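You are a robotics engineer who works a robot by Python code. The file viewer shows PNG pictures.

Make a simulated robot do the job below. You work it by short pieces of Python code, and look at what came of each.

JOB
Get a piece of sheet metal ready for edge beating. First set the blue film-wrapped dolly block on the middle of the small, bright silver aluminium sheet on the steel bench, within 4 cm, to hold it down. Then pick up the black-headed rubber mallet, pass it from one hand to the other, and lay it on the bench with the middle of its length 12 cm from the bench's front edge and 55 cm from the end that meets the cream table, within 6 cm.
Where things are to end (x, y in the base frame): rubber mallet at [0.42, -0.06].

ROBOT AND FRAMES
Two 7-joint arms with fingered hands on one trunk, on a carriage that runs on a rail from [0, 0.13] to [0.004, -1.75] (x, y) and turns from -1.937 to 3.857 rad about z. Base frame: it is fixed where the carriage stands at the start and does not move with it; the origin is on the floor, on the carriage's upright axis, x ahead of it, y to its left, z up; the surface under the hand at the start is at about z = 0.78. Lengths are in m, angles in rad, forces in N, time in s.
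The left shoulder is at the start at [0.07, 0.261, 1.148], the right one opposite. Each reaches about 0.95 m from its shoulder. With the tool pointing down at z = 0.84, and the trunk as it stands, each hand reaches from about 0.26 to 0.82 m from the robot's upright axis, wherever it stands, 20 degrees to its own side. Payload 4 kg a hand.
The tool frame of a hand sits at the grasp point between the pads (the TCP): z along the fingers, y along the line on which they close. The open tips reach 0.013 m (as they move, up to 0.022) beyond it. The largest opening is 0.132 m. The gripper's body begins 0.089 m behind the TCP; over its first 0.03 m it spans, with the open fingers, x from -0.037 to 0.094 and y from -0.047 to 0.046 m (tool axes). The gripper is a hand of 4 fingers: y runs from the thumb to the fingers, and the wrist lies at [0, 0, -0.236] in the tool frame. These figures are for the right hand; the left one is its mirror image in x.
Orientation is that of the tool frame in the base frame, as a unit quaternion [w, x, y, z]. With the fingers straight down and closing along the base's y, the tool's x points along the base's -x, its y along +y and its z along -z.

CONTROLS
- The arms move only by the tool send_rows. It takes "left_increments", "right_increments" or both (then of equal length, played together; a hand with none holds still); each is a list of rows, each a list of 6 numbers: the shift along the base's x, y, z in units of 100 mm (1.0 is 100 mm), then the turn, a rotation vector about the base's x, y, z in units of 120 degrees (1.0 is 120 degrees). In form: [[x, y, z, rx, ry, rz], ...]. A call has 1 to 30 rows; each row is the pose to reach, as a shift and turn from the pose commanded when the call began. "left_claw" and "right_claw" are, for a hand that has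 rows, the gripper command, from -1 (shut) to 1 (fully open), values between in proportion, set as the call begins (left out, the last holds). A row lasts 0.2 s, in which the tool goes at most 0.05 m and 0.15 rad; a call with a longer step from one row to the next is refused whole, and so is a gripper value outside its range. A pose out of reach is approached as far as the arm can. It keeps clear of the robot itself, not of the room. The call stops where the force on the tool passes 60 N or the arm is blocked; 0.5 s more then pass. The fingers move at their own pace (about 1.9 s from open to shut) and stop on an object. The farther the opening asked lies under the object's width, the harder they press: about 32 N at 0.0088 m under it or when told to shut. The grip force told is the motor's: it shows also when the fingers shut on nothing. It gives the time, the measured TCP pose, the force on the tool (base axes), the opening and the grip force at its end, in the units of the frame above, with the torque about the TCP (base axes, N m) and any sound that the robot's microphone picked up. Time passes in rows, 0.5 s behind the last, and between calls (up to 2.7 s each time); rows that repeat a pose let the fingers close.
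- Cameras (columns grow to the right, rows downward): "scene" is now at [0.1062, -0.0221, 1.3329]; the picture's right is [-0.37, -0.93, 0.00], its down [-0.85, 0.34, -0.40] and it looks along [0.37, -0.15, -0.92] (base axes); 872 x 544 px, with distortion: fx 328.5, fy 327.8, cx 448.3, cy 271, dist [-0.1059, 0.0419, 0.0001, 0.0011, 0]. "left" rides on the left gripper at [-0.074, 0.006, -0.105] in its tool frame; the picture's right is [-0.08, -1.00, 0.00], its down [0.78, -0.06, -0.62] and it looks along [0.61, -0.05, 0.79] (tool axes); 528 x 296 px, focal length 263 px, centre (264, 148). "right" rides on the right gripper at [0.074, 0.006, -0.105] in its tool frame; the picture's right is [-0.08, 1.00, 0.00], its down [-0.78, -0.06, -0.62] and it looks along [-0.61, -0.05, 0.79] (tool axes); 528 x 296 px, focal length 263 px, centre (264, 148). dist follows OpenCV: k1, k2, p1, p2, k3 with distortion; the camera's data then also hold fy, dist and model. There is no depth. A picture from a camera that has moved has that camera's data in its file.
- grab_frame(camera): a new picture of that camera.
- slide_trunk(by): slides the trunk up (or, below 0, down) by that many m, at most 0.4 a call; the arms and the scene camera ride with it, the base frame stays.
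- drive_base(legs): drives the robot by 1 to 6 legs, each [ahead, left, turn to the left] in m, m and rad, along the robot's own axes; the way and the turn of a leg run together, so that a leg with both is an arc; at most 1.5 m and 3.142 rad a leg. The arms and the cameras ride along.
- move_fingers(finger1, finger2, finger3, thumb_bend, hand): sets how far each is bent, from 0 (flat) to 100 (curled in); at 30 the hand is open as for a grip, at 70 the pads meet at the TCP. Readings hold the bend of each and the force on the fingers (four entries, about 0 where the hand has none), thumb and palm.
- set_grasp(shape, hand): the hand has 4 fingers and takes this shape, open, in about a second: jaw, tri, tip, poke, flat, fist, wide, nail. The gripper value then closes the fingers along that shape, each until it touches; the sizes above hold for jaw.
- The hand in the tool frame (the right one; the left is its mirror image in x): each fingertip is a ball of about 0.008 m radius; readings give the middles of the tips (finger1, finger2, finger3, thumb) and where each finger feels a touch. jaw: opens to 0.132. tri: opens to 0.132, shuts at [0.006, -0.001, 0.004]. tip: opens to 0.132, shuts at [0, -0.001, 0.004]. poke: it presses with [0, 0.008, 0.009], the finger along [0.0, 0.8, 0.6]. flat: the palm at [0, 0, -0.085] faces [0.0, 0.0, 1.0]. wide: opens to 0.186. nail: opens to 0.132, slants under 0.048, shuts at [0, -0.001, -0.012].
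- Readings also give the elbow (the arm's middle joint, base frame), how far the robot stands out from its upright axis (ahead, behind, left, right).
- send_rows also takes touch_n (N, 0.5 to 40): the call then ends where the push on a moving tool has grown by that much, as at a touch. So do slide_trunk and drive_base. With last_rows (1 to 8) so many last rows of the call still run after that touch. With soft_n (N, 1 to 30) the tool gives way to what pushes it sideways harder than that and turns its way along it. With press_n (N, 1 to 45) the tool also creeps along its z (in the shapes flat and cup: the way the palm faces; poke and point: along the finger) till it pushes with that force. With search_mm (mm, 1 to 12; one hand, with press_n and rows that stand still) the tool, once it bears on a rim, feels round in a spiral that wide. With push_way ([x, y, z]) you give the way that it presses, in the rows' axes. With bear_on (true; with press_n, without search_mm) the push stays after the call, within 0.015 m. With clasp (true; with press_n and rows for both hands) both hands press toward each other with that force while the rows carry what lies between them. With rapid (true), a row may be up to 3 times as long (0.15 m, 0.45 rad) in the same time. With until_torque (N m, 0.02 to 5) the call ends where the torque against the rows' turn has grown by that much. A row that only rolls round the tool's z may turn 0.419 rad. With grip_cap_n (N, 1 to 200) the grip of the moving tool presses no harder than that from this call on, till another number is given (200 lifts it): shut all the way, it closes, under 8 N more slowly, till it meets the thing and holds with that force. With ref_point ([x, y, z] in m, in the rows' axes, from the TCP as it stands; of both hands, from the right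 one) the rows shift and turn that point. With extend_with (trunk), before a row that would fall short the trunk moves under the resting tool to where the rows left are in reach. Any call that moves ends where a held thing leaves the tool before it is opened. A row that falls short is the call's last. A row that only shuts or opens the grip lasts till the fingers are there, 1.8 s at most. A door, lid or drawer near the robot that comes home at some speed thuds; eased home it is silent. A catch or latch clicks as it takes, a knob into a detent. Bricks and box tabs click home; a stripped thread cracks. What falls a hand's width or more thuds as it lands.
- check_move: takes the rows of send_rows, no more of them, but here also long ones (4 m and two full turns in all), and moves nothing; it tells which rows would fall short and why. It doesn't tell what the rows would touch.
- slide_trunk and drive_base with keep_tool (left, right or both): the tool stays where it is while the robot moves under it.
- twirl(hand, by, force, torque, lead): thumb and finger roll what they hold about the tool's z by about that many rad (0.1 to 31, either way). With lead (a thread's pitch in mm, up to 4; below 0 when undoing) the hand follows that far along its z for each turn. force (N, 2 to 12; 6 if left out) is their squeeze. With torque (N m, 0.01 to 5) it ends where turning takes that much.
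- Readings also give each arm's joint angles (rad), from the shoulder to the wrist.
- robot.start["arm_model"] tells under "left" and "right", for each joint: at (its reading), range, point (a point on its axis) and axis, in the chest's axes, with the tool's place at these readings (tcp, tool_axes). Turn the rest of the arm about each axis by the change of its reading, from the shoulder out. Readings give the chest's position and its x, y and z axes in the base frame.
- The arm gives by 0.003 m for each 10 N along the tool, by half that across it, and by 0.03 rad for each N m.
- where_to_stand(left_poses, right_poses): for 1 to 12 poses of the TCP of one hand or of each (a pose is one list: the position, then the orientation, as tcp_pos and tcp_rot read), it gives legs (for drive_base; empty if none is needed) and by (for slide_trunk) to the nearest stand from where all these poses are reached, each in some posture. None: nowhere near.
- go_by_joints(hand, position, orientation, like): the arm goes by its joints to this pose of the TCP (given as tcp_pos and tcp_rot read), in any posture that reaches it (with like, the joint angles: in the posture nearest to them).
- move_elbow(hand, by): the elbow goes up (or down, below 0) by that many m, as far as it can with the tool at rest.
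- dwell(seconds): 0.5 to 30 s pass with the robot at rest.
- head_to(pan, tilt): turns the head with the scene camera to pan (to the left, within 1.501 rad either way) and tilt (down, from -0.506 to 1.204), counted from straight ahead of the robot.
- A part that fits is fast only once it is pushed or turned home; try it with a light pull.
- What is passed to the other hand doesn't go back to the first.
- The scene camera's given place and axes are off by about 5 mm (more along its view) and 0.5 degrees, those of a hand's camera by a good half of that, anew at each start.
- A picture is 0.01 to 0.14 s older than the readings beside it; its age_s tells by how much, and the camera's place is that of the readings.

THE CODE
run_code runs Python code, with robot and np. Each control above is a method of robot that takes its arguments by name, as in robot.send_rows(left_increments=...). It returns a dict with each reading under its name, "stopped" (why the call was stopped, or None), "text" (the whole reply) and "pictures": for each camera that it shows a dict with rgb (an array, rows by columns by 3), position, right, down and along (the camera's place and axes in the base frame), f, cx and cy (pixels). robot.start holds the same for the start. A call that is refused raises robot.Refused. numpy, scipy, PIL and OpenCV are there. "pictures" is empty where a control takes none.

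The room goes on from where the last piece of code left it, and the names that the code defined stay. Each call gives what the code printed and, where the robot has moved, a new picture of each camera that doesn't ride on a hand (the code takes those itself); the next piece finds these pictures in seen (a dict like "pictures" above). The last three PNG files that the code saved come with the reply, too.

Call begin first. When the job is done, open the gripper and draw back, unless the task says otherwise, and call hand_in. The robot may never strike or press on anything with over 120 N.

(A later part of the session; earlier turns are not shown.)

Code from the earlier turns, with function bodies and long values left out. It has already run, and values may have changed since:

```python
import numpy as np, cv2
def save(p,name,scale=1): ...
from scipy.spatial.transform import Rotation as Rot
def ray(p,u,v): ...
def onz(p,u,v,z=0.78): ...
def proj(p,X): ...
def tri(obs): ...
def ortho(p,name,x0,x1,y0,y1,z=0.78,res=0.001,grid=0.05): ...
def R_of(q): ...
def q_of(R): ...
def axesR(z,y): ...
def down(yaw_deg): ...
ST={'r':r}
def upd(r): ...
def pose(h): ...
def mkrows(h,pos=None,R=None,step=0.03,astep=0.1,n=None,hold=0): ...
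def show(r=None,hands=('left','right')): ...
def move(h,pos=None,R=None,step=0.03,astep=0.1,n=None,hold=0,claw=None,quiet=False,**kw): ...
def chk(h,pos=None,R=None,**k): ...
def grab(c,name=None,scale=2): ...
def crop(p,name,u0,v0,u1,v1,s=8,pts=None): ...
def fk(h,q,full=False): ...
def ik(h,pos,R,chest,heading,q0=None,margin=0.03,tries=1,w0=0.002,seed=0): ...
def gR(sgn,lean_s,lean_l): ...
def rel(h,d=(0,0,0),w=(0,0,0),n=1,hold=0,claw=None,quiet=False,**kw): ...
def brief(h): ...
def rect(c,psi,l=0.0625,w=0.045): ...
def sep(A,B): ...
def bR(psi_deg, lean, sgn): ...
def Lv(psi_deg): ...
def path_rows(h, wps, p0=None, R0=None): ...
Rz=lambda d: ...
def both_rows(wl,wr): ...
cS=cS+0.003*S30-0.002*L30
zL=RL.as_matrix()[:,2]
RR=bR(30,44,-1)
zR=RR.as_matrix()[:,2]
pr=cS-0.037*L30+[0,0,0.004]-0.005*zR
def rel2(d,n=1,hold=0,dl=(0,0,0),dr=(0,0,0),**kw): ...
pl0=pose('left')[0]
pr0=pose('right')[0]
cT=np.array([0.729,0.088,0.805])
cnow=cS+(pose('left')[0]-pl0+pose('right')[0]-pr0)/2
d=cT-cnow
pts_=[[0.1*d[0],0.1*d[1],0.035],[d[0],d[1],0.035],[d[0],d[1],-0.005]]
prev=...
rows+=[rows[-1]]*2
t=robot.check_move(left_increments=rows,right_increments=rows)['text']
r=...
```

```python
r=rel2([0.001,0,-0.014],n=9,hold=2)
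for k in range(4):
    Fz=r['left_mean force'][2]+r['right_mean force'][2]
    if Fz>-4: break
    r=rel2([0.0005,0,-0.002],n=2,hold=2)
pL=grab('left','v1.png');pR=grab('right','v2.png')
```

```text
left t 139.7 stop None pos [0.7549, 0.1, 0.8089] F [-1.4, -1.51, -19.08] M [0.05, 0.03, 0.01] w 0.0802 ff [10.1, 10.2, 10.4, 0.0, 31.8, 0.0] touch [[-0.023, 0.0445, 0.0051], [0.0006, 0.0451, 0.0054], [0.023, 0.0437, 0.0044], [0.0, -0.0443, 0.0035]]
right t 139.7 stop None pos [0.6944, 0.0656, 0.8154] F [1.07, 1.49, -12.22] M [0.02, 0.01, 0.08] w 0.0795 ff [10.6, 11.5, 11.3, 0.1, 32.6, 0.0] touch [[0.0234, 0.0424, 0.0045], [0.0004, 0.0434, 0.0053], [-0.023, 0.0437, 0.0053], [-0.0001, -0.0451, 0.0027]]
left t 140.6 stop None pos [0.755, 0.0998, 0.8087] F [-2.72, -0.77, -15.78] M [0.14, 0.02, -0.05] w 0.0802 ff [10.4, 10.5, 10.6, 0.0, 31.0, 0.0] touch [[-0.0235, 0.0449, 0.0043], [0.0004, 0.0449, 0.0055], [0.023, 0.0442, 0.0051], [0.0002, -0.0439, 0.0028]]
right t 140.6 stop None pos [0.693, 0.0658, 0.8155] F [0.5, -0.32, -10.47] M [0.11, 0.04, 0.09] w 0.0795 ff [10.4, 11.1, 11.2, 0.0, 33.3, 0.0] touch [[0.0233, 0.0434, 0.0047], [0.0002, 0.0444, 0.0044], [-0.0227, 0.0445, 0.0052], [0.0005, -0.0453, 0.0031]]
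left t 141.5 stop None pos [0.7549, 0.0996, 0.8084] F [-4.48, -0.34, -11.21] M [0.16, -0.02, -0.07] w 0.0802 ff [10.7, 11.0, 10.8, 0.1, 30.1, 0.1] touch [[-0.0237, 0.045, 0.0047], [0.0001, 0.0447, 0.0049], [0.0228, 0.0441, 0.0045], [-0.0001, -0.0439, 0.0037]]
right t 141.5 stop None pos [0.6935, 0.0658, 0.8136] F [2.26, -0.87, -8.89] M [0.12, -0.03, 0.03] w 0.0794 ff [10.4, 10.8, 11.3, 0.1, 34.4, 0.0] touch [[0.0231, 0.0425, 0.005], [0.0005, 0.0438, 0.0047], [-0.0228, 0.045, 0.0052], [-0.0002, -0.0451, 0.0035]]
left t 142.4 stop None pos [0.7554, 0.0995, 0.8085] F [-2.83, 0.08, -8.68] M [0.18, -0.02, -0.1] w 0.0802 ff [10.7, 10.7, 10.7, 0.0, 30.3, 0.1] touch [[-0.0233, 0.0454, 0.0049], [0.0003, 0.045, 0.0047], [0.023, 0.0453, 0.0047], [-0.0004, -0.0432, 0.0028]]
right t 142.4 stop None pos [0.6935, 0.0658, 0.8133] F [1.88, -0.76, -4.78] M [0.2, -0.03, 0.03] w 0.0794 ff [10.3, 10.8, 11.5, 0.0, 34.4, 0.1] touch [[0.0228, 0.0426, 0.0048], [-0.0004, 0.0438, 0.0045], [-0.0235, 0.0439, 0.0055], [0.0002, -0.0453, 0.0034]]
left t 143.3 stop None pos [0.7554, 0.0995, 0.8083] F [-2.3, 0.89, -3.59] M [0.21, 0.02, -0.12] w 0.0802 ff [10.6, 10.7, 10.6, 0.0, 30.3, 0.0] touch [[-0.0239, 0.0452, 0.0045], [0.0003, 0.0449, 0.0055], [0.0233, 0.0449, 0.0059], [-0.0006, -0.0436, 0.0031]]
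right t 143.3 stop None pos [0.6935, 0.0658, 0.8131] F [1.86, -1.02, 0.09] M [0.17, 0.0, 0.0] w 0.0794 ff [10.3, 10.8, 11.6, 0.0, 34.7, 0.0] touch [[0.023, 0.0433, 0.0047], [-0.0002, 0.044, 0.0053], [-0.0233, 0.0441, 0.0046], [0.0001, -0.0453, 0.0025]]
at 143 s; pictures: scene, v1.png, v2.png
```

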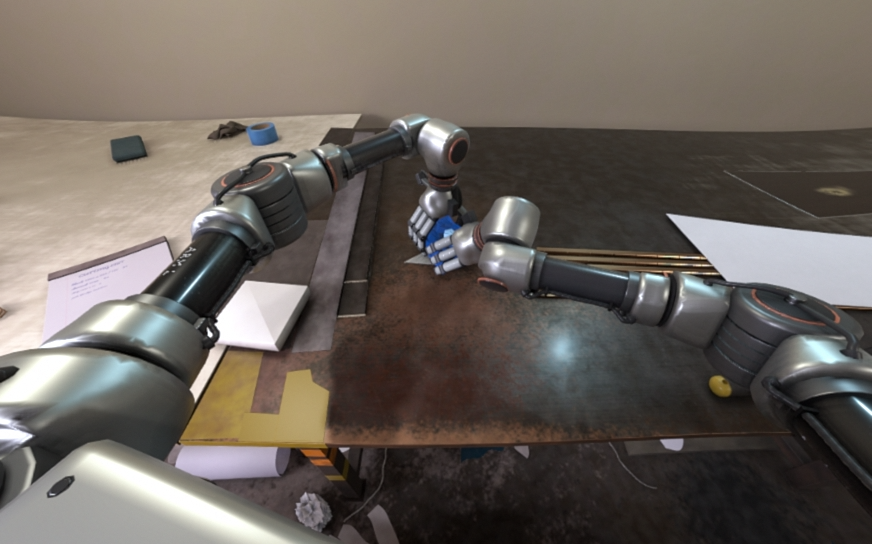

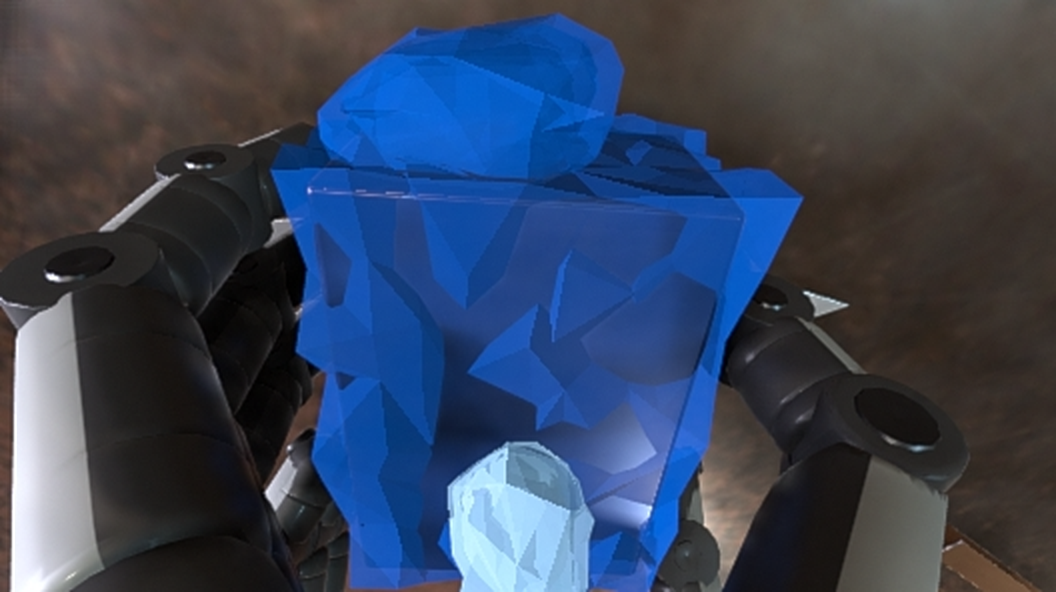

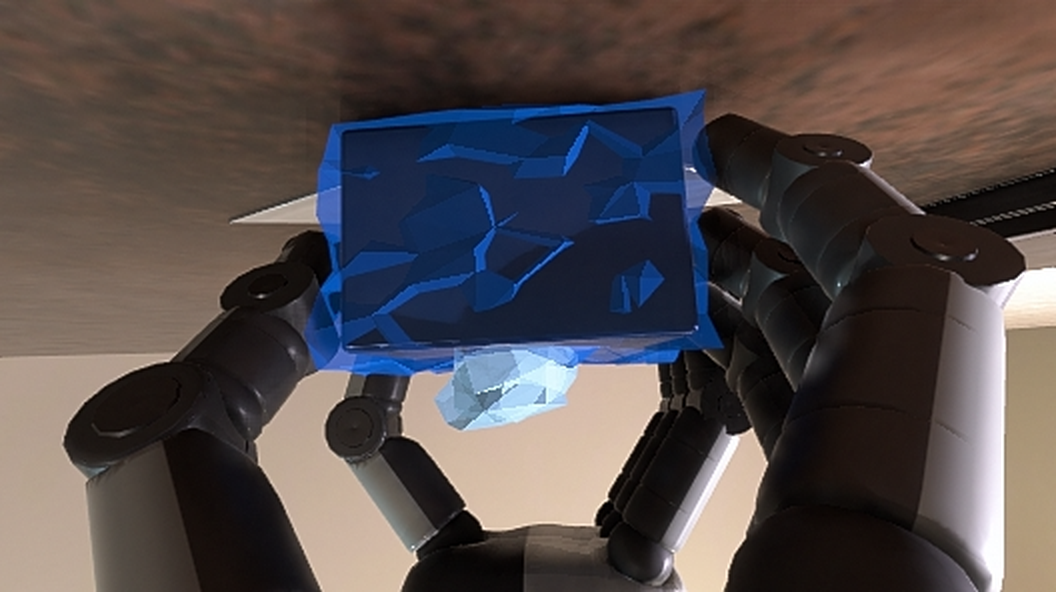

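```python
z6=[[0.0]*6]*6
r=upd(robot.send_rows(left_increments=z6,right_increments=z6,left_claw=0.8,right_claw=0.8));brief('left');brief('right')
rel('right',-0.09*zR,n=6)
rel('left',-0.12*zL,n=7)
move('right',[0.55,-0.15,0.98],down(90),hold=1)
pL=grab('left','v1.png')
ortho(pL,'o0.png',0.6,0.9,-0.08,0.26,res=0.0004,z=0.781)
```

```text
left t 146.8 stop None pos [0.7535, 0.1005, 0.8084] F [-0.12, -0.27, -1.92] M [-0.02, 0.01, 0.0] w 0.119 ff [0.1, 0.0, 0.0, 0.1, 0.0, 0.0] touch None
right t 146.8 stop None pos [0.6925, 0.067, 0.815] F [0.22, 0.42, -1.18] M [-0.02, -0.01, -0.01] w 0.1184 ff [0.0, 0.0, 0.0, 0.0, 0.0, 0.0] touch None
right t 148.5 stop None pos [0.6398, 0.0355, 0.8749] F [0.3, 0.6, -0.2] M [-0.01, -0.01, 0.0] w 0.1184 ff [0.0, 0.0, 0.1, 0.0, 0.1, 0.0] touch None
left t 150.3 stop None pos [0.7437, 0.0947, 0.9222] F [-0.6, -0.3, 0.4] M [0.01, 0.01, 0.0] w 0.119 ff [0.0, 0.0, 0.1, 0.0, 0.0, 0.0] touch None
t 152.8 stopped None base [0.0026, 0.1055, -0.308] chest [-0.0014, 0.1055, 1.0562]
  right pos [0.5503, -0.1495, 0.9791] rot [-0.003, -0.002, 1.0, 0.0] F [0.4, -0.2, -1.2] M [0.04, 0.01, -0.04] w 0.1184 gf 0.1
     ff [0.0, 0.1, 0.0, 0.1, 0.1, 0.1] bend [34.0, 34.0, 34.0, 34.0] q [1.808, 0.349, -1.443, 1.593, 1.806, -1.775, -0.599] elb [0.2905, -0.3646, 1.1448]
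at 153 s; pictures: scene, v1.png, o0.png
```

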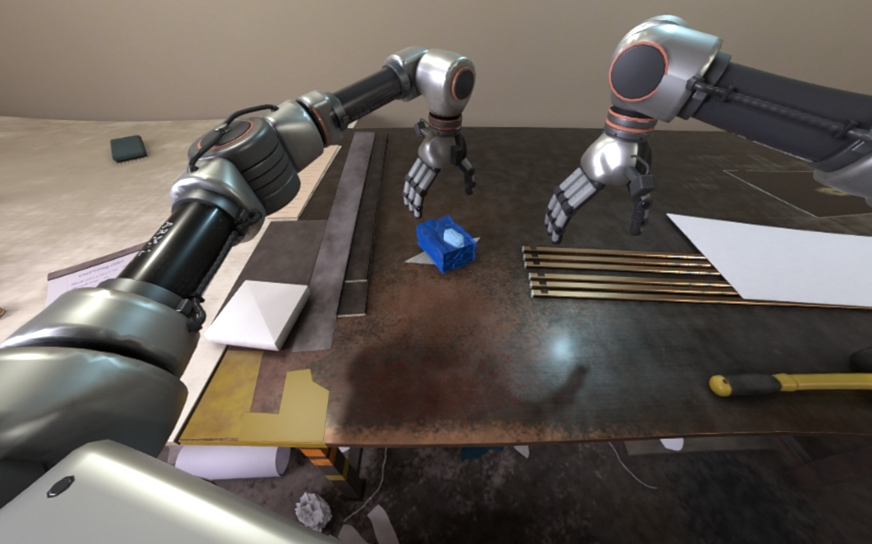

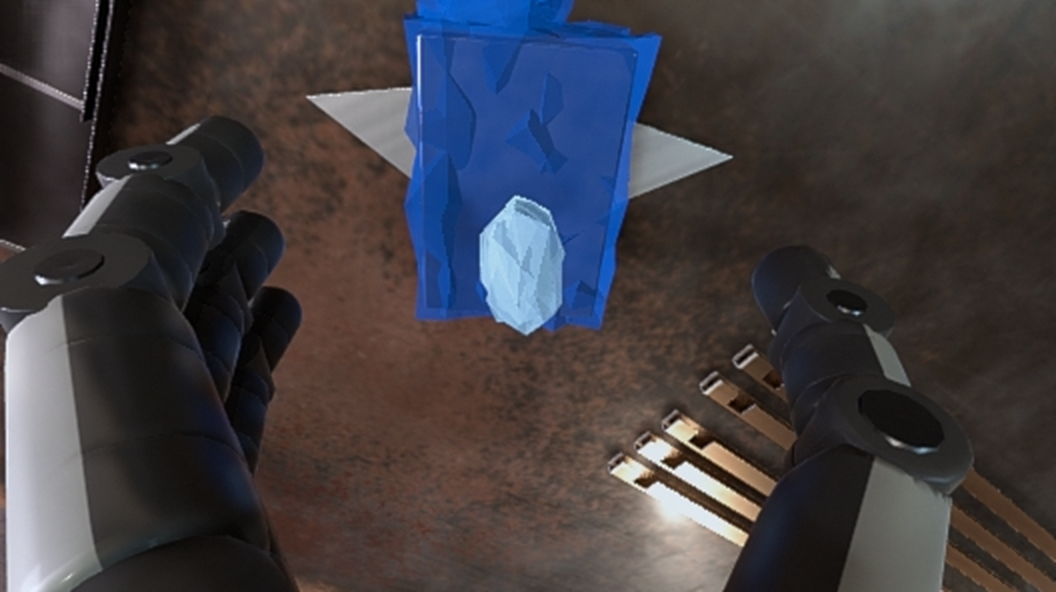

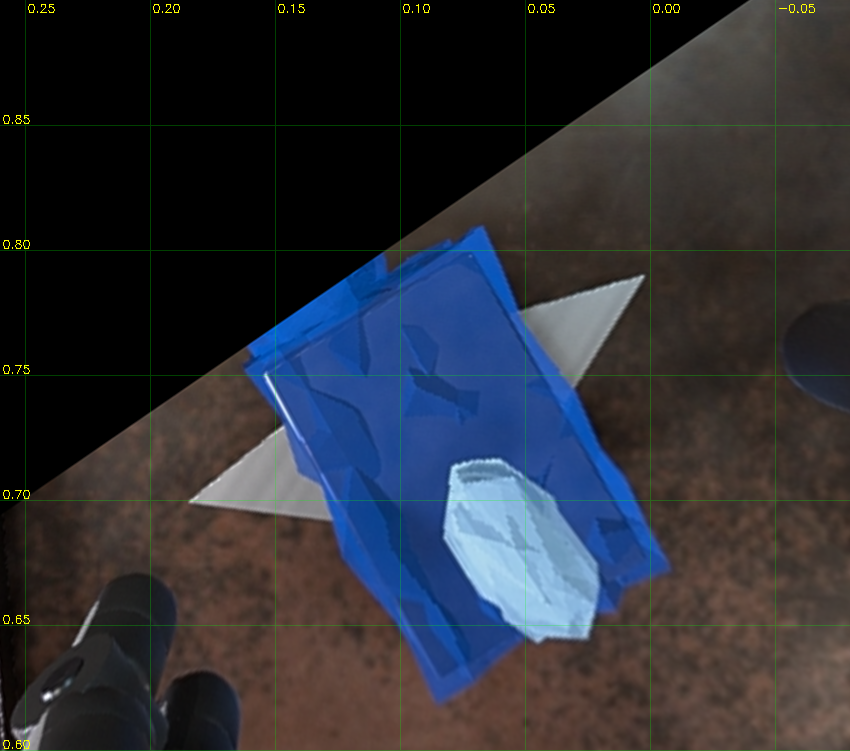

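```python
Wc=np.array([onz(pL,u/2,v/2,0.836) for u,v in [(404,17),(661,36),(600,329),(416,319)]]);print('dolly centre',Wc.mean(0))
print('sheet tips',onz(pL,307/2,97/2,0.781),onz(pL,733/2,157/2,0.781))
move('left',[0.58,0.18,1.0],down(72),claw=1,quiet=True)
move('right',[0.46,-0.25,1.0],down(72),claw=1,quiet=True)
r=upd(robot.slide_trunk(by=0.09))
r=upd(robot.drive_base(legs=[[0,0,0.308],[0,-0.50,0]]));show()
r=upd(robot.head_to(pan=-0.25,tilt=0.95))
M0=grab('scene','h0.png',2)
ortho(M0,'o0.png',0.25,0.65,-0.8,-0.2,res=0.0005,z=0.81)
```

```text
dolly centre [0.73132743 0.08816047 0.836     ]
sheet tips [0.69927509 0.18374367 0.781     ] [0.79003546 0.00164292 0.781     ]
t 162.5 stopped None base [0.0032, -0.393, 0.0] chest [0.0004, -0.3925, 1.146]
  left pos [0.533, -0.1489, 1.0902] rot [0.0, 0.007, 1.0, 0.001] F [-0.2, 0.2, 0.9] M [0.0, -0.01, -0.01] w 0.1321 gf 0.1
     ff [0.0, 0.0, 0.0, 0.0, 0.0, 0.1] bend [29.0, 30.0, 30.0, 30.0] q [1.901, 0.785, -1.552, 1.574, -1.332, 1.822, -0.757] elb [0.3426, 0.1094, 1.2367]
  right pos [0.546, -0.5957, 1.089] rot [0.002, 0.006, 1.0, 0.0] F [0.4, -0.1, -0.3] M [0.02, 0.0, -0.02] w 0.1317 gf 0.0
     ff [0.0, 0.0, 0.0, 0.0, 0.0, 0.0] bend [30.0, 30.0, 30.0, 30.0] q [1.874, 0.696, -1.435, 1.906, 1.904, -1.801, -0.298] elb [0.3564, -0.8682, 1.2386]
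at 164 s; pictures: scene, h0.png, o0.png
```

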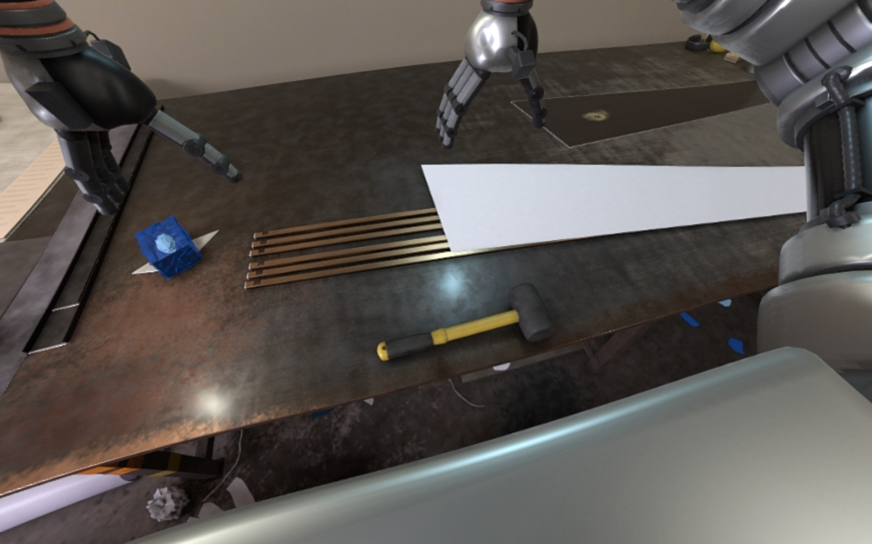

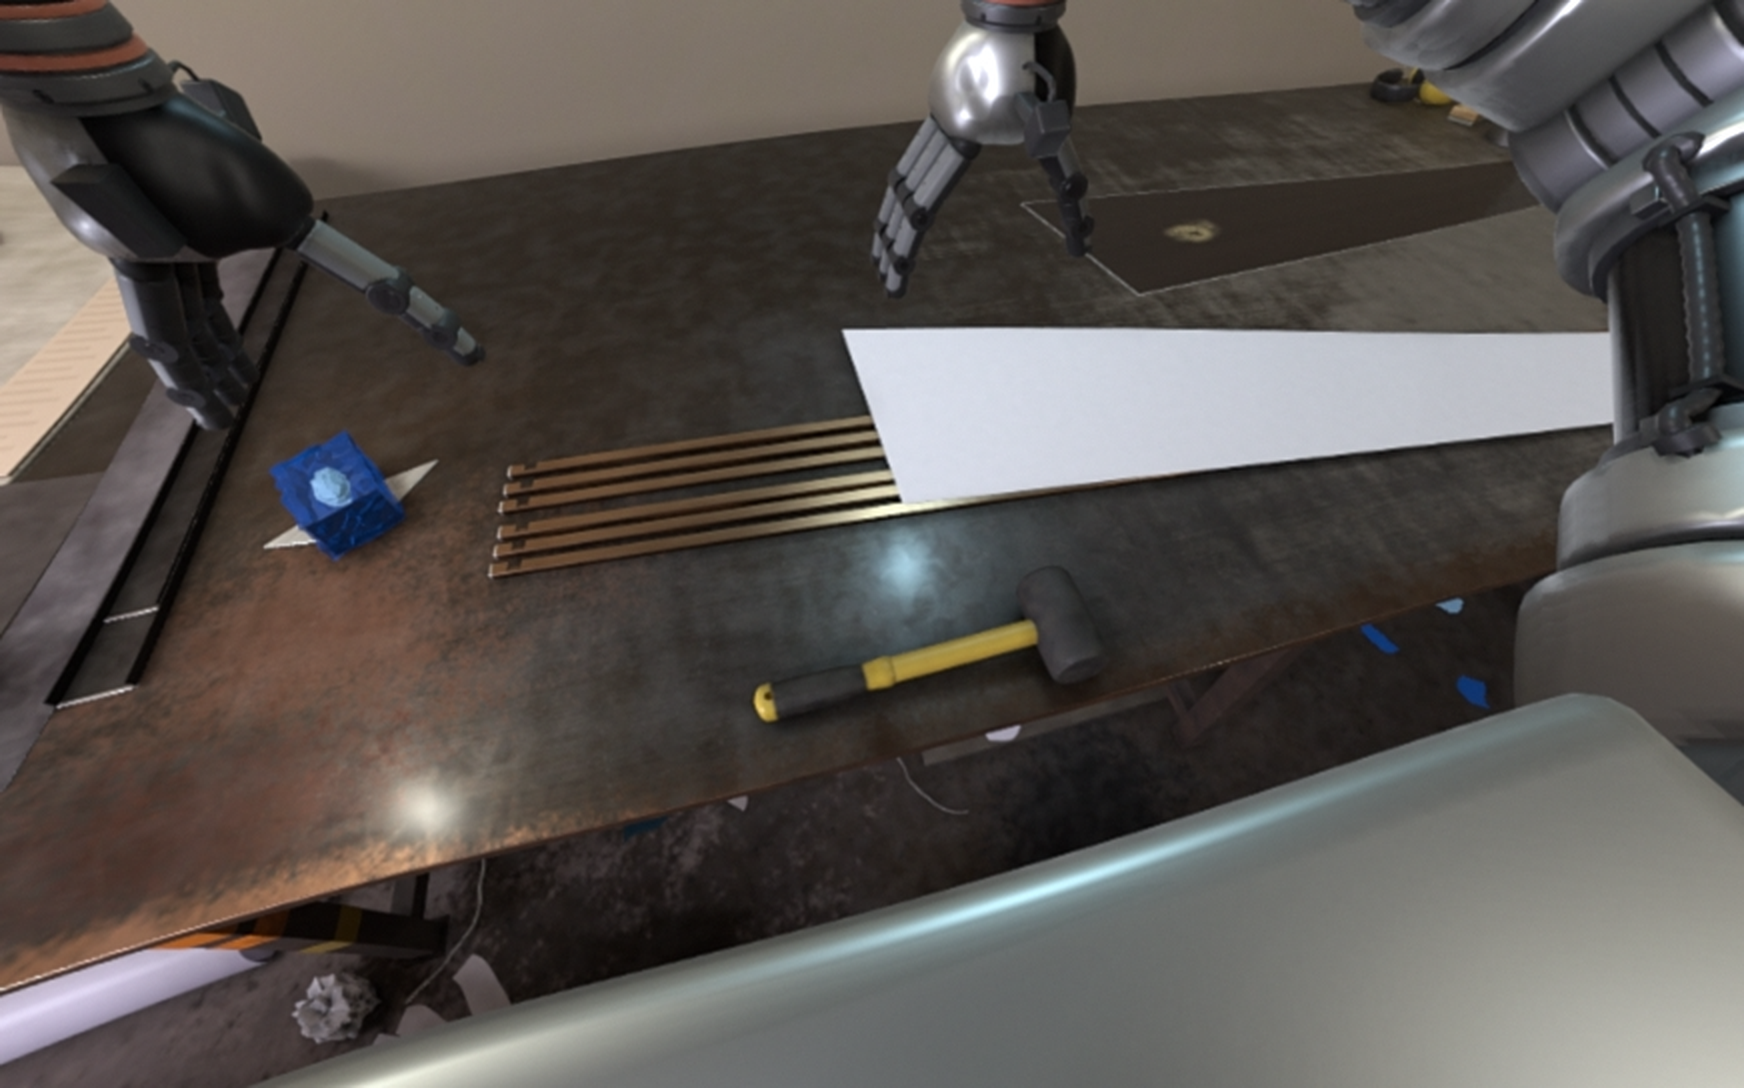

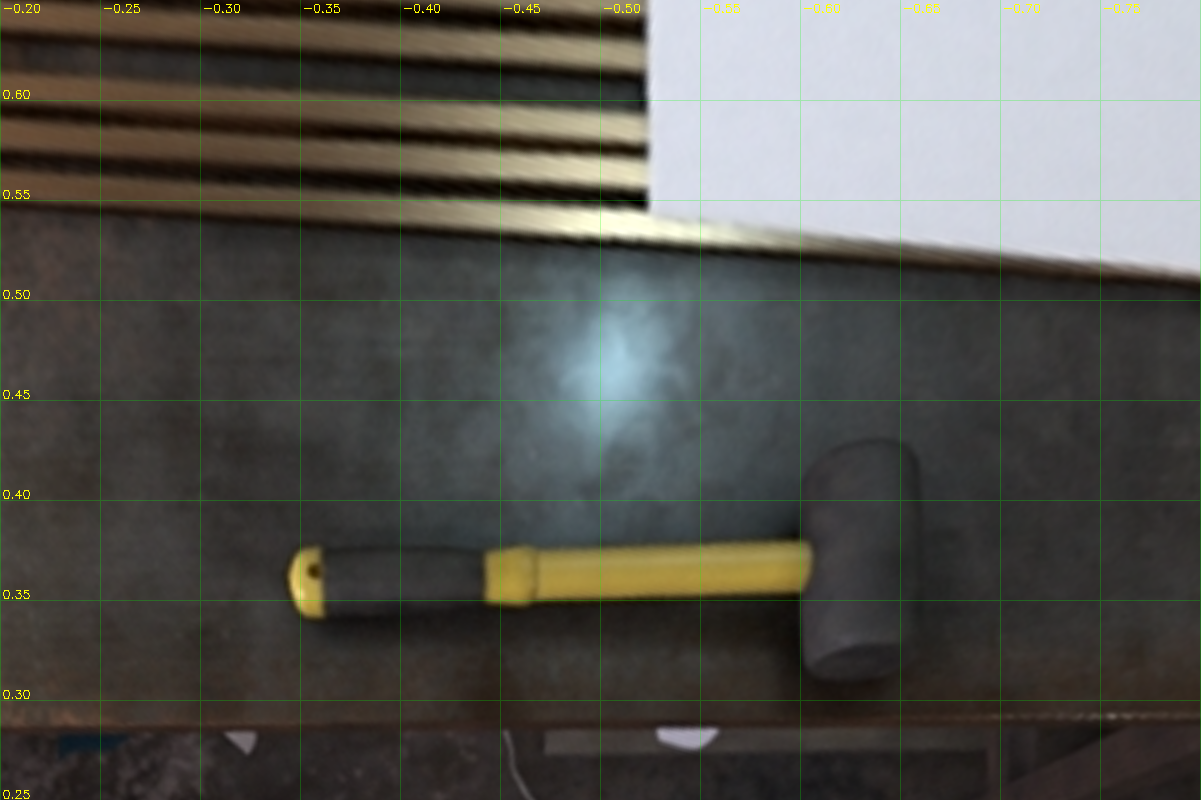

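```python
r=upd(robot.slide_trunk(by=0.06))
Rm=down(181)
a=dict(right_increments=path_rows('right',[([0.37,-0.60,0.96],Rm,14),([0.37,-0.563,0.81],Rm,4)]))
t=robot.check_move(**a)['text'];print(t)
if 'every row' in t:
    move('right',[0.40,-0.60,0.96],Rm,astep=0.12,hold=2)
    Ma=grab('right','v1.png')
    move('right',[0.37,-0.60,0.89],Rm,hold=2)
    Mb=grab('right','v2.png')
```

```text
right hand would fall short: row 12, 13, 14, 15, 16, 17, 18 (row 12: joint 4 at its end (1 is at the shoulder); short by 0.019 m and 0.122 rad; another posture of the arm reaches the last pose; with extend_with the robot looks for a place from which the rows are in reach)
right fingertips at the last pose, as now bent (base frame): [[0.296, -0.587, 0.806], [0.295, -0.564, 0.806], [0.295, -0.541, 0.806], [0.445, -0.562, 0.807]]
at 165 s; pictures: scene
```

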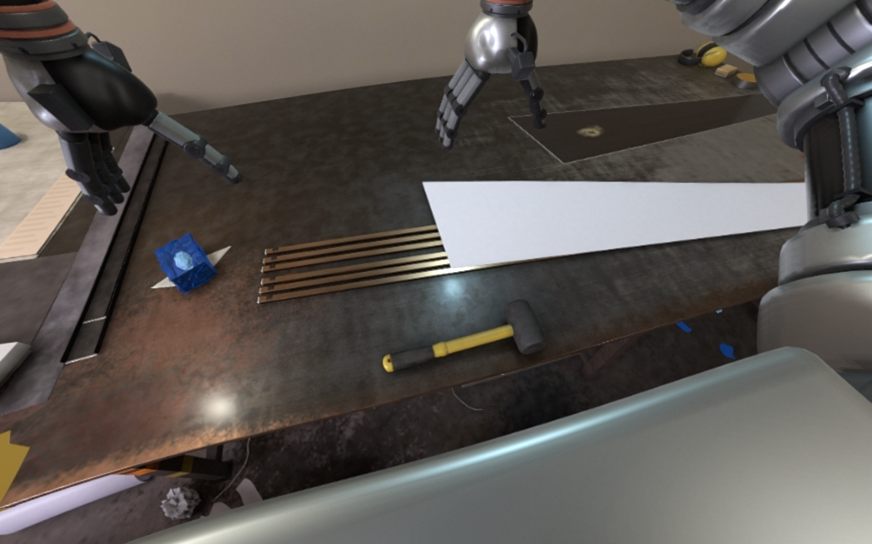

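```python
r=upd(robot.drive_base(legs=[[0,0.375,0]]));show()
r=upd(robot.head_to(pan=-0.75,tilt=0.85))
a=dict(right_increments=path_rows('right',[([0.40,-0.60,0.98],Rm,16),([0.37,-0.563,0.81],Rm,4)]))
t=robot.check_move(**a)['text'];print(t)
if 'every row' in t:
    move('right',[0.40,-0.60,0.98],Rm,astep=0.1,hold=2)
    Ma=grab('right','v1.png')
    move('right',[0.37,-0.60,0.89],Rm,hold=2)
    Mb=grab('right','v2.png')
```

```text
t 168.1 stopped None base [-0.0007, -0.0148, -0.006] chest [0.001, -0.0153, 1.2052]
  left pos [0.5341, 0.2269, 1.1503] rot [0.0, 0.008, 1.0, 0.002] F [-0.2, 0.4, -0.6] M [0.05, 0.02, 0.02] w 0.1321 gf 0.1
     ff [0.0, 0.1, 0.1, 0.0, 0.0, 0.0] bend [29.0, 30.0, 30.0, 30.0] q [1.897, 0.785, -1.548, 1.574, -1.333, 1.824, -0.757] elb [0.3437, 0.4861, 1.2953]
  right pos [0.5466, -0.2207, 1.1494] rot [0.002, 0.007, 1.0, 0.0] F [0.3, 0.4, -0.2] M [0.01, -0.01, -0.01] w 0.1317 gf 0.1
     ff [0.0, 0.0, 0.0, 0.0, 0.1, 0.0] bend [30.0, 30.0, 30.0, 30.0] q [1.876, 0.698, -1.436, 1.908, 1.904, -1.799, -0.298] elb [0.3555, -0.4953, 1.3017]
every row is in reach
right fingertips at the last pose, as now bent (base frame): [[0.296, -0.587, 0.805], [0.295, -0.564, 0.805], [0.295, -0.541, 0.805], [0.445, -0.561, 0.806]]
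t 173.4 stopped None base [-0.0007, -0.0147, -0.006] chest [-0.0004, -0.0144, 1.2019]
  right pos [0.3987, -0.6011, 0.9785] rot [-0.002, 0.714, -0.701, 0.0] F [-0.2, 0.4, 0.0] M [0.01, 0.04, -0.02] w 0.1317 gf 0.1
     ff [0.0, 0.0, 0.1, 0.0, 0.0, 0.0] bend [30.0, 30.0, 30.0, 30.0] q [1.496, 1.676, -1.461, 2.11, 1.599, -1.592, -2.73] elb [0.0583, -0.6507, 1.2064]
t 174.7 stopped None base [-0.0007, -0.0148, -0.006] chest [-0.0009, -0.0147, 1.2019]
  right pos [0.3698, -0.5975, 0.8908] rot [0.003, 0.712, -0.702, -0.001] F [-0.3, -0.5, -0.4] M [-0.01, -0.01, -0.03] w 0.1317 gf 0.0
     ff [0.0, 0.0, 0.1, 0.0, 0.0, 0.1] bend [30.0, 30.0, 30.0, 30.0] q [1.337, 1.723, -1.6, 2.166, 1.452, -1.342, -2.707] elb [0.0401, -0.6514, 1.2075]
at 175 s; pictures: scene, v1.png, v2.png
```

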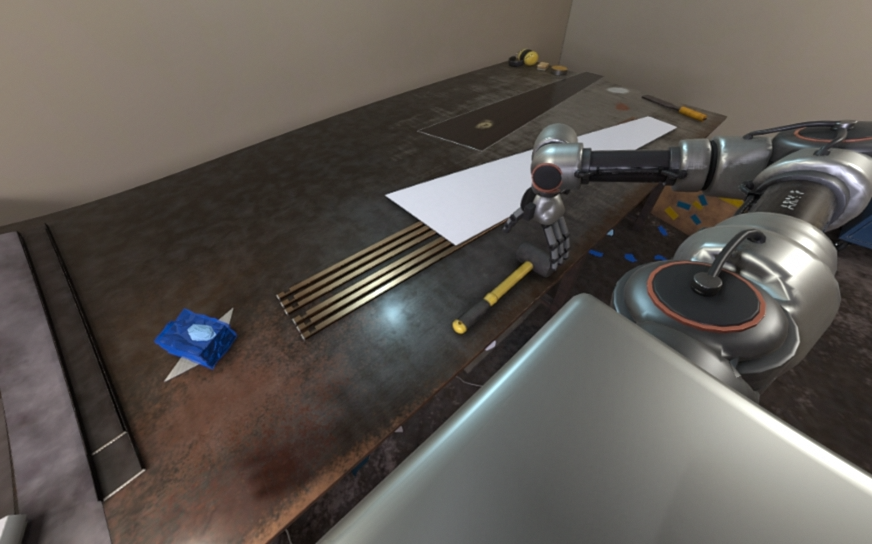

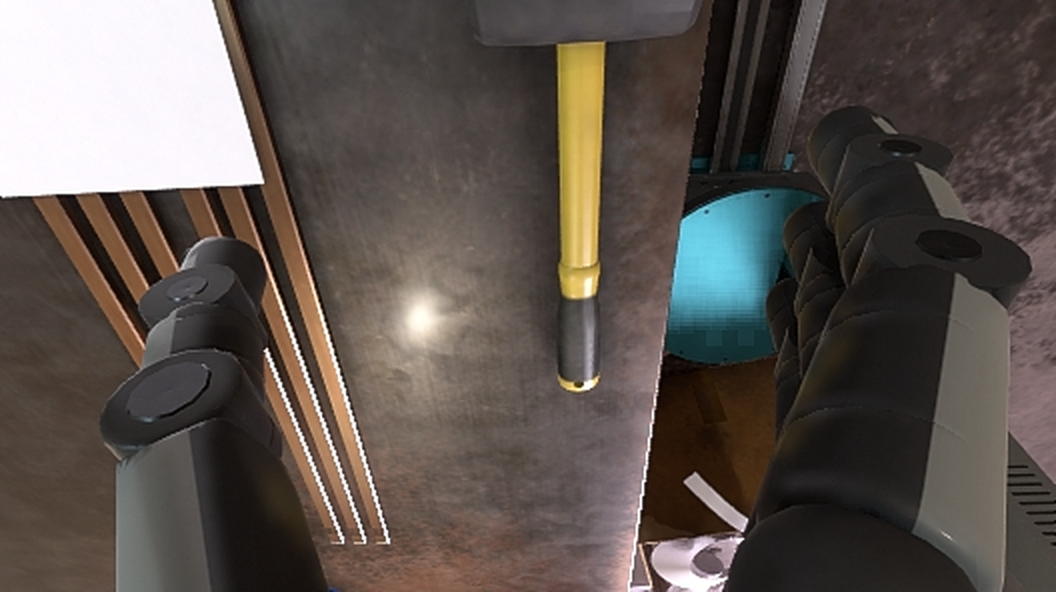

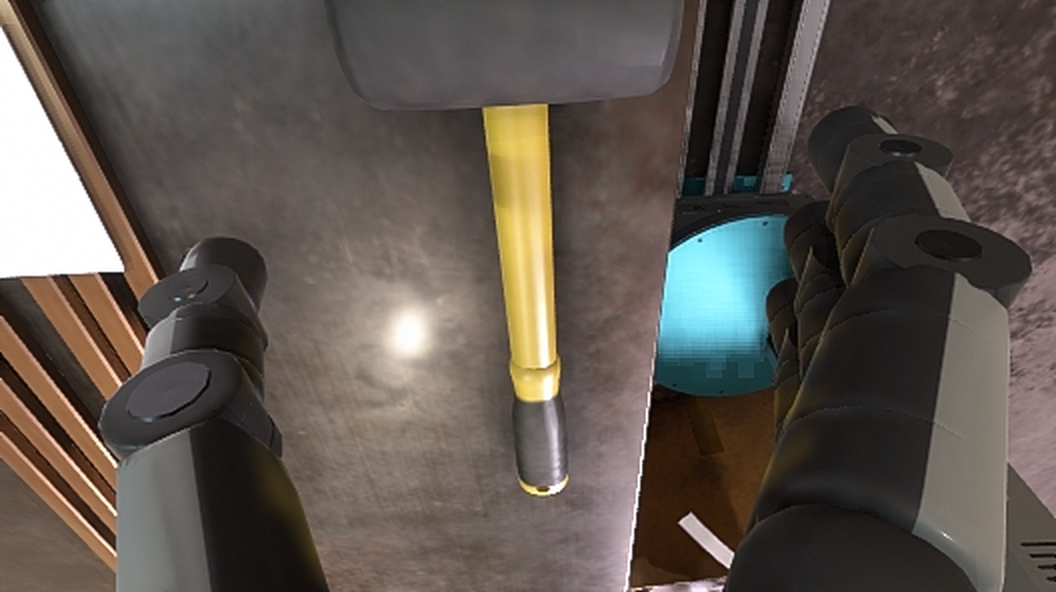

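```python
for k,(a_,b_) in {'collar end':[(579.5,298),(536,402)],'hole':[(578,385),(543,490)],'collar start L':[(559,268),(510,368)],'collar start R':[(599,268),(561,366)]}.items():
    X,e=tri([(Ma,a_[0]/2,a_[1]/2),(Mb,b_[0]/2,b_[1]/2)]);print(k,X.round(4),e)
for nm,pp,E in (('a',Ma,[((557,45),(606,45)),((561,255),(598,255))]),('b',Mb,[((483,108),(549,106)),((511,355),(557,355))])):
    for z in (0.80,0.806):
        for l,r_ in E:
            A=onz(pp,l[0]/2,l[1]/2,z);B=onz(pp,r_[0]/2,r_[1]/2,z);print(nm,z,((A+B)/2).round(4),round(np.linalg.norm(A-B),4))
ortho(Mb,'o0.png',0.28,0.48,-0.68,-0.30,res=0.0004,z=0.803,grid=0.02)
crop(M0,'c0.png',365,270,565,375,6)
```

```text
collar end [ 0.3736 -0.4563  0.8132] [array([0.1, 0. ]), array([-0.1, -0. ])]
hole [ 0.3741 -0.3668  0.8088] [array([0.3, 0.1]), array([-0.4, -0.1])]
collar start L [ 0.386  -0.4772  0.8077] [array([0.3, 0.2]), array([-0.4, -0.2])]
collar start R [ 0.3598 -0.4729  0.8038] [array([0.4, 0.1]), array([-0.5, -0.2])]
a 0.8 [ 0.3716 -0.6078  0.8   ] 0.0245
a 0.8 [ 0.3727 -0.4815  0.8   ] 0.024
a 0.806 [ 0.372  -0.6092  0.806 ] 0.024
a 0.806 [ 0.3731 -0.4856  0.806 ] 0.0235
b 0.8 [ 0.3727 -0.6062  0.8   ] 0.0246
b 0.8 [ 0.3731 -0.4778  0.8   ] 0.024
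b 0.806 [ 0.3725 -0.6082  0.806 ] 0.0238
b 0.806 [ 0.3729 -0.4836  0.806 ] 0.0233
at 175 s; pictures: o0.png, c0.png
```

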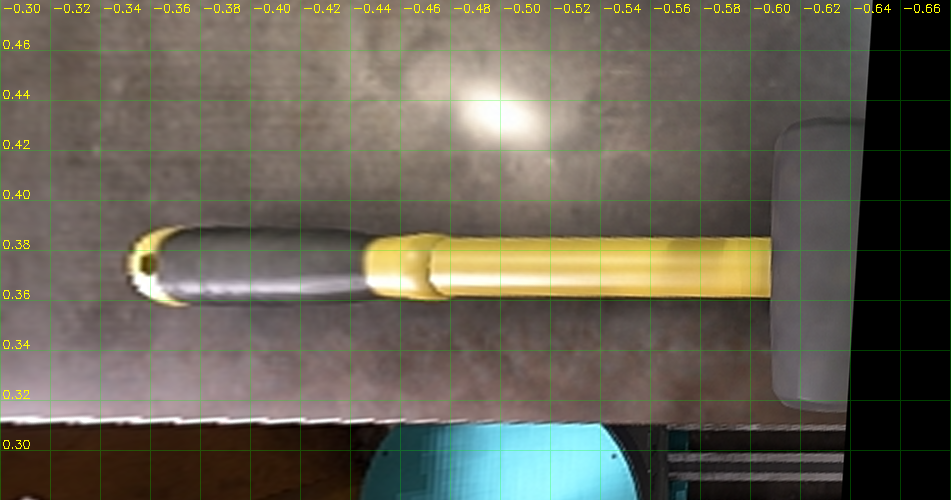

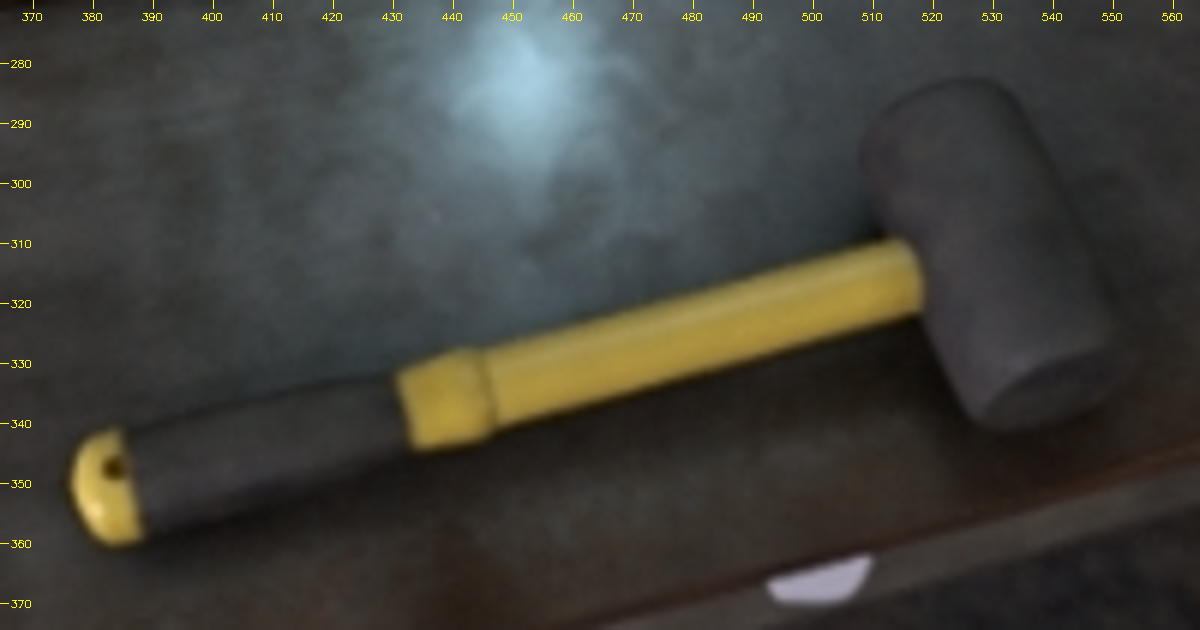

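```python
Rm=axesR([0,-0.04,-1],[-1,0.003,0])
gm=np.array([0.3727,-0.568,0.808])
move('right',gm+[0,0,0.06],Rm,claw=0.1,n=5,hold=1)
r=move('right',gm,Rm,step=0.008,touch_n=4)
Mc=grab('right','v1.png')
if r['stopped'] is None:
    p0,_=pose('right');print('err',p0-gm)
    rel('right',n=8,claw=-1)
    print(ST['r']['right_fingertips'])
Md=grab('right','v2.png')
```

```text
t 176.4 stopped None base [-0.0007, -0.0147, -0.006] chest [-0.0008, -0.0147, 1.2019]
  right pos [0.3738, -0.5683, 0.8689] rot [-0.011, -0.707, 0.707, -0.016] F [0.9, -0.1, 0.4] M [-0.02, 0.03, 0.01] w 0.0742 gf 0.1
     ff [0.0, 0.1, 0.1, 0.0, 0.0, 0.1] bend [49.0, 48.0, 49.0, 47.0] q [1.288, 1.681, -1.637, 2.236, 1.339, -1.297, -2.553] elb [0.0538, -0.6504, 1.2048]
t 179.2 stopped None base [-0.0007, -0.0147, -0.006] chest [-0.0006, -0.0147, 1.2019]
  right pos [0.3706, -0.5682, 0.807] rot [-0.017, -0.706, 0.707, -0.015] F [-0.7, 0.3, -0.1] M [-0.01, -0.01, -0.09] w 0.0719 gf 0.1
     ff [0.0, 0.0, 0.0, 0.0, 0.0, 0.0] bend [48.0, 48.0, 48.0, 48.0] q [1.182, 1.616, -1.719, 2.168, 1.223, -1.15, -2.51] elb [0.0769, -0.6513, 1.1918]
err [-0.0021 -0.0002 -0.001 ]
right t 183.1 stop None pos [0.3705, -0.5682, 0.8068] F [-0.32, 0.02, 0.01] M [0.01, 0.11, -0.01] w 0.0187 ff [11.0, 10.6, 10.6, 0.0, 31.4, 0.1] touch [[0.0231, 0.012, 0.005], [0.0006, 0.0133, 0.0049], [-0.0233, 0.0131, 0.0052], [-0.0002, -0.0109, 0.0031]]
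[[0.0226, 0.018, 0.0047], [0.0004, 0.0181, 0.0049], [-0.0233, 0.0179, 0.0051], [-0.0001, -0.0161, 0.0029]]
at 183 s; pictures: scene, v1.png, v2.png
```

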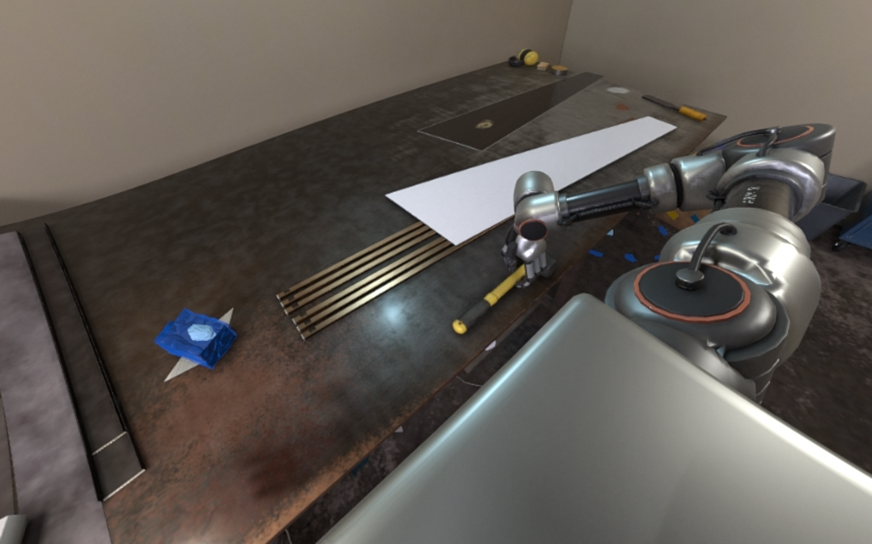

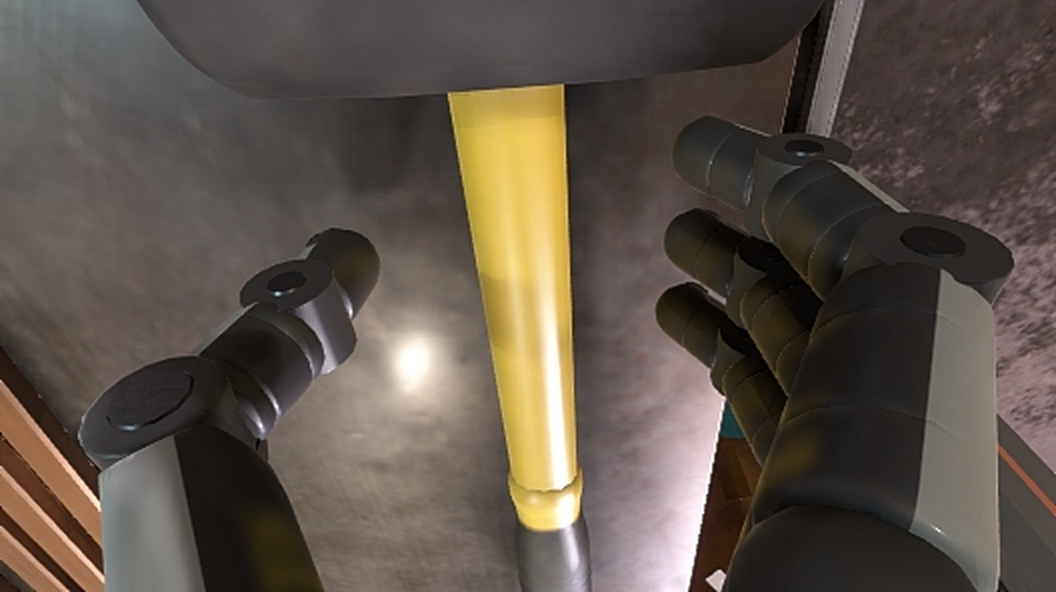

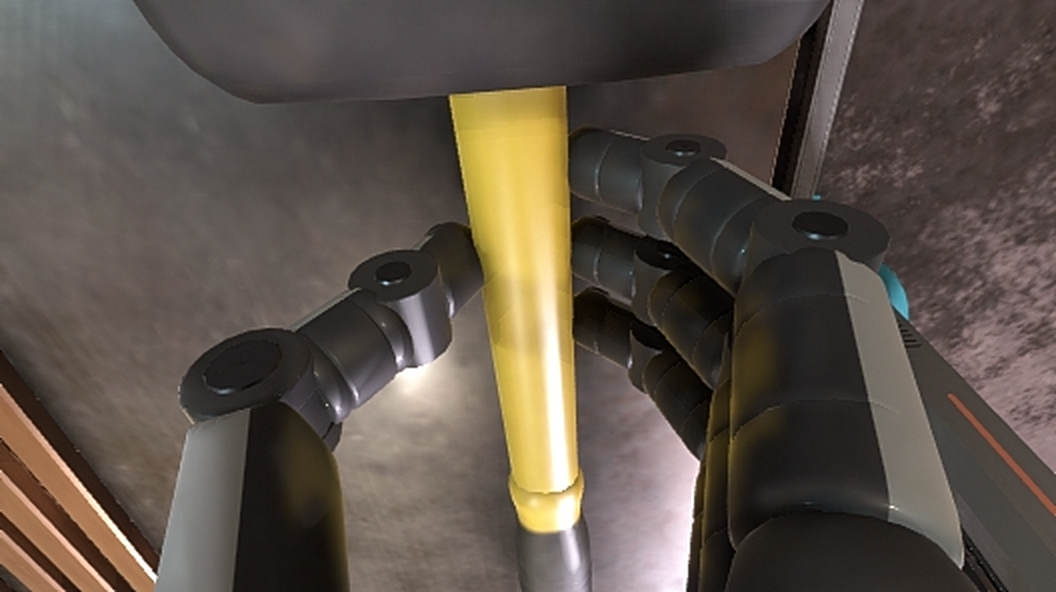

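```python
rel('right',[0.003,0,0.03],n=6,hold=3)
for k in range(3):
    r=upd(robot.dwell(seconds=0.5));print(r['right_mean force'],r['right_moment'])
Me=grab('right','v1.png')
```

```text
right t 185.2 stop None pos [0.3758, -0.5686, 0.8372] F [-0.19, 0.0, -4.77] M [0.12, 0.0, 0.0] w 0.0182 ff [9.7, 10.3, 10.7, 0.1, 30.7, 0.0] touch [[0.023, 0.0132, 0.0049], [0.0003, 0.0131, 0.005], [-0.0237, 0.0136, 0.0048], [0.0005, -0.0096, 0.0024]]
[0.22, 0.06, -4.84] [0.16, 0.0, 0.04]
[0.05, 0.31, -4.73] [0.13, -0.05, 0.0]
[0.05, 0.1, -4.81] [0.17, 0.0, 0.03]
at 187 s; pictures: scene, v1.png
```

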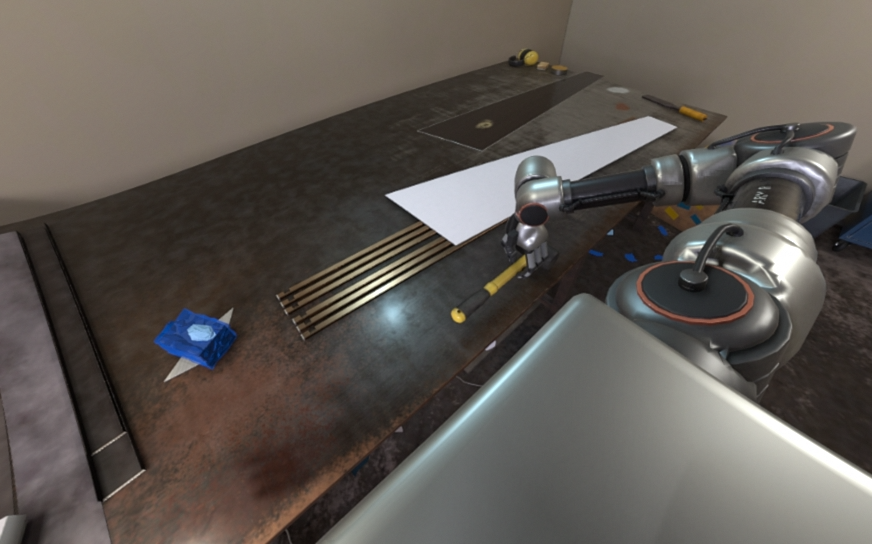

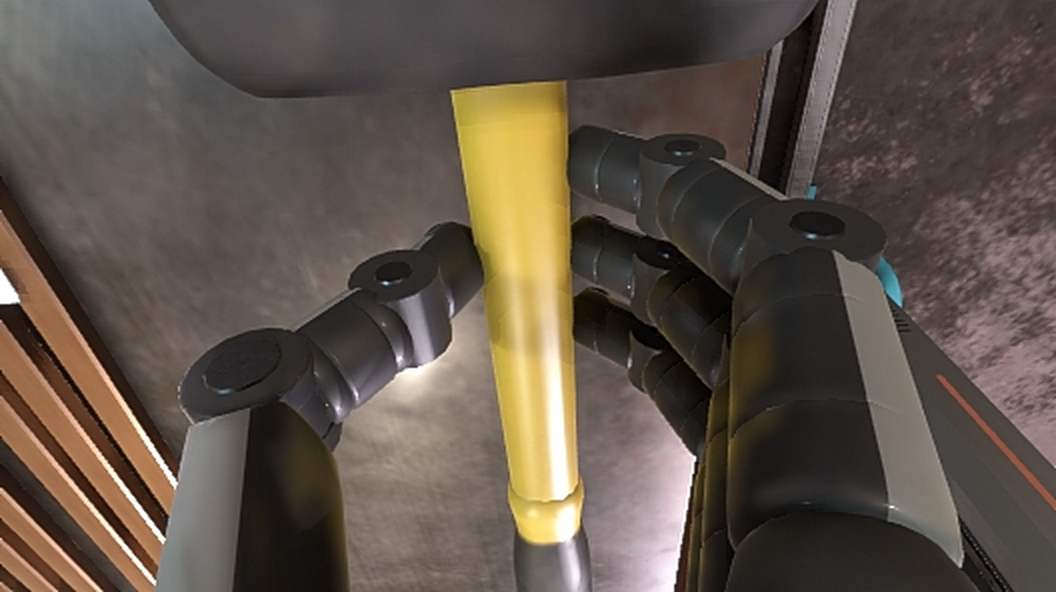

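```python
Rx=lambda d:Rot.from_euler('x',d,degrees=True)
RRv=axesR([0,1,0],[-1,0,0]);RLv=axesR([0,-1,0],[-1,0,0])
print(RRv.as_matrix()[:,0],RLv.as_matrix()[:,0])
pRv=np.array([0.48,-0.01,0.97])
a=dict(right_increments=path_rows('right',[([0.40,-0.53,0.97],Rm,5),(pRv,RRv,20)]))
print(robot.check_move(**a)['text'])
pLpre=np.array([0.48,0.12,1.12])
def laypose(th,Hc0,st=0.22):
    t=np.radians(th);u=np.array([0,-np.sin(t),np.cos(t)]);R=Rx(th)*RLv
    Hc=Hc0+np.array([0,-0.028*t,0]);return Hc+st*u-0.004*R.as_matrix()[:,2],R
Hc0=np.array([0.42,0.1135,0.808])
wl=[(pLpre,RLv,12),([0.48,-0.01,1.12],RLv,3)]+[(*laypose(th,Hc0),2) for th in (0,20,40,60,80,92)]
print(robot.check_move(left_increments=path_rows('left',wl))['text'])
q=ST['r']['left_joint angles']
for pp,RR_,n in wl:
    s=ik('left',pp,RR_,ST['r']['chest position'],0,q0=q);q=s[1];print(s)
```

```text
[ 0.  0. -1.] [0. 0. 1.]
every row is in reach
right fingertips at the last pose, as now bent (base frame): [[0.462, -0.005, 0.948], [0.462, -0.005, 0.971], [0.462, -0.005, 0.994], [0.496, -0.007, 0.97]]
every row is in reach
left fingertips at the last pose, as now bent (base frame): [[0.345, -0.128, 0.8], [0.345, -0.151, 0.8], [0.345, -0.174, 0.799], [0.495, -0.151, 0.802]]
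(np.float64(0.0001), array([ 1.16,  1.18, -1.5 ,  2.01, -0.04,  0.74, -0.32]), array([0.226, 0.579, 1.136]))
(np.float64(0.0), array([ 1.18,  0.9 , -1.52,  2.06, -0.07,  0.41, -0.29]), array([0.308, 0.517, 1.106]))
(np.float64(0.0), array([ 0.92,  1.24, -1.54,  2.11, -0.02,  0.69, -0.61]), array([0.19 , 0.588, 1.111]))
(np.float64(0.0001), array([ 1.47,  1.04, -1.99,  2.19, -0.33,  0.32, -0.14]), array([0.281, 0.552, 1.168]))
(np.float64(0.0), array([ 1.93,  0.57, -2.41,  2.18, -0.23,  0.04,  0.09]), array([0.383, 0.428, 1.296]))
(np.float64(0.0001), array([ 2.11,  0.04, -2.54,  1.97, -0.35,  0.09,  0.61]), array([0.404, 0.244, 1.37 ]))
(np.float64(0.0), array([ 2.05, -0.32, -2.54,  1.61, -0.63,  0.43,  1.12]), array([0.391, 0.112, 1.34 ]))
(np.float64(0.0001), array([ 1.81, -0.37, -2.4 ,  1.33, -0.99,  0.83,  1.36]), array([0.405, 0.091, 1.26 ]))
at 187 s; pictures: scene
```

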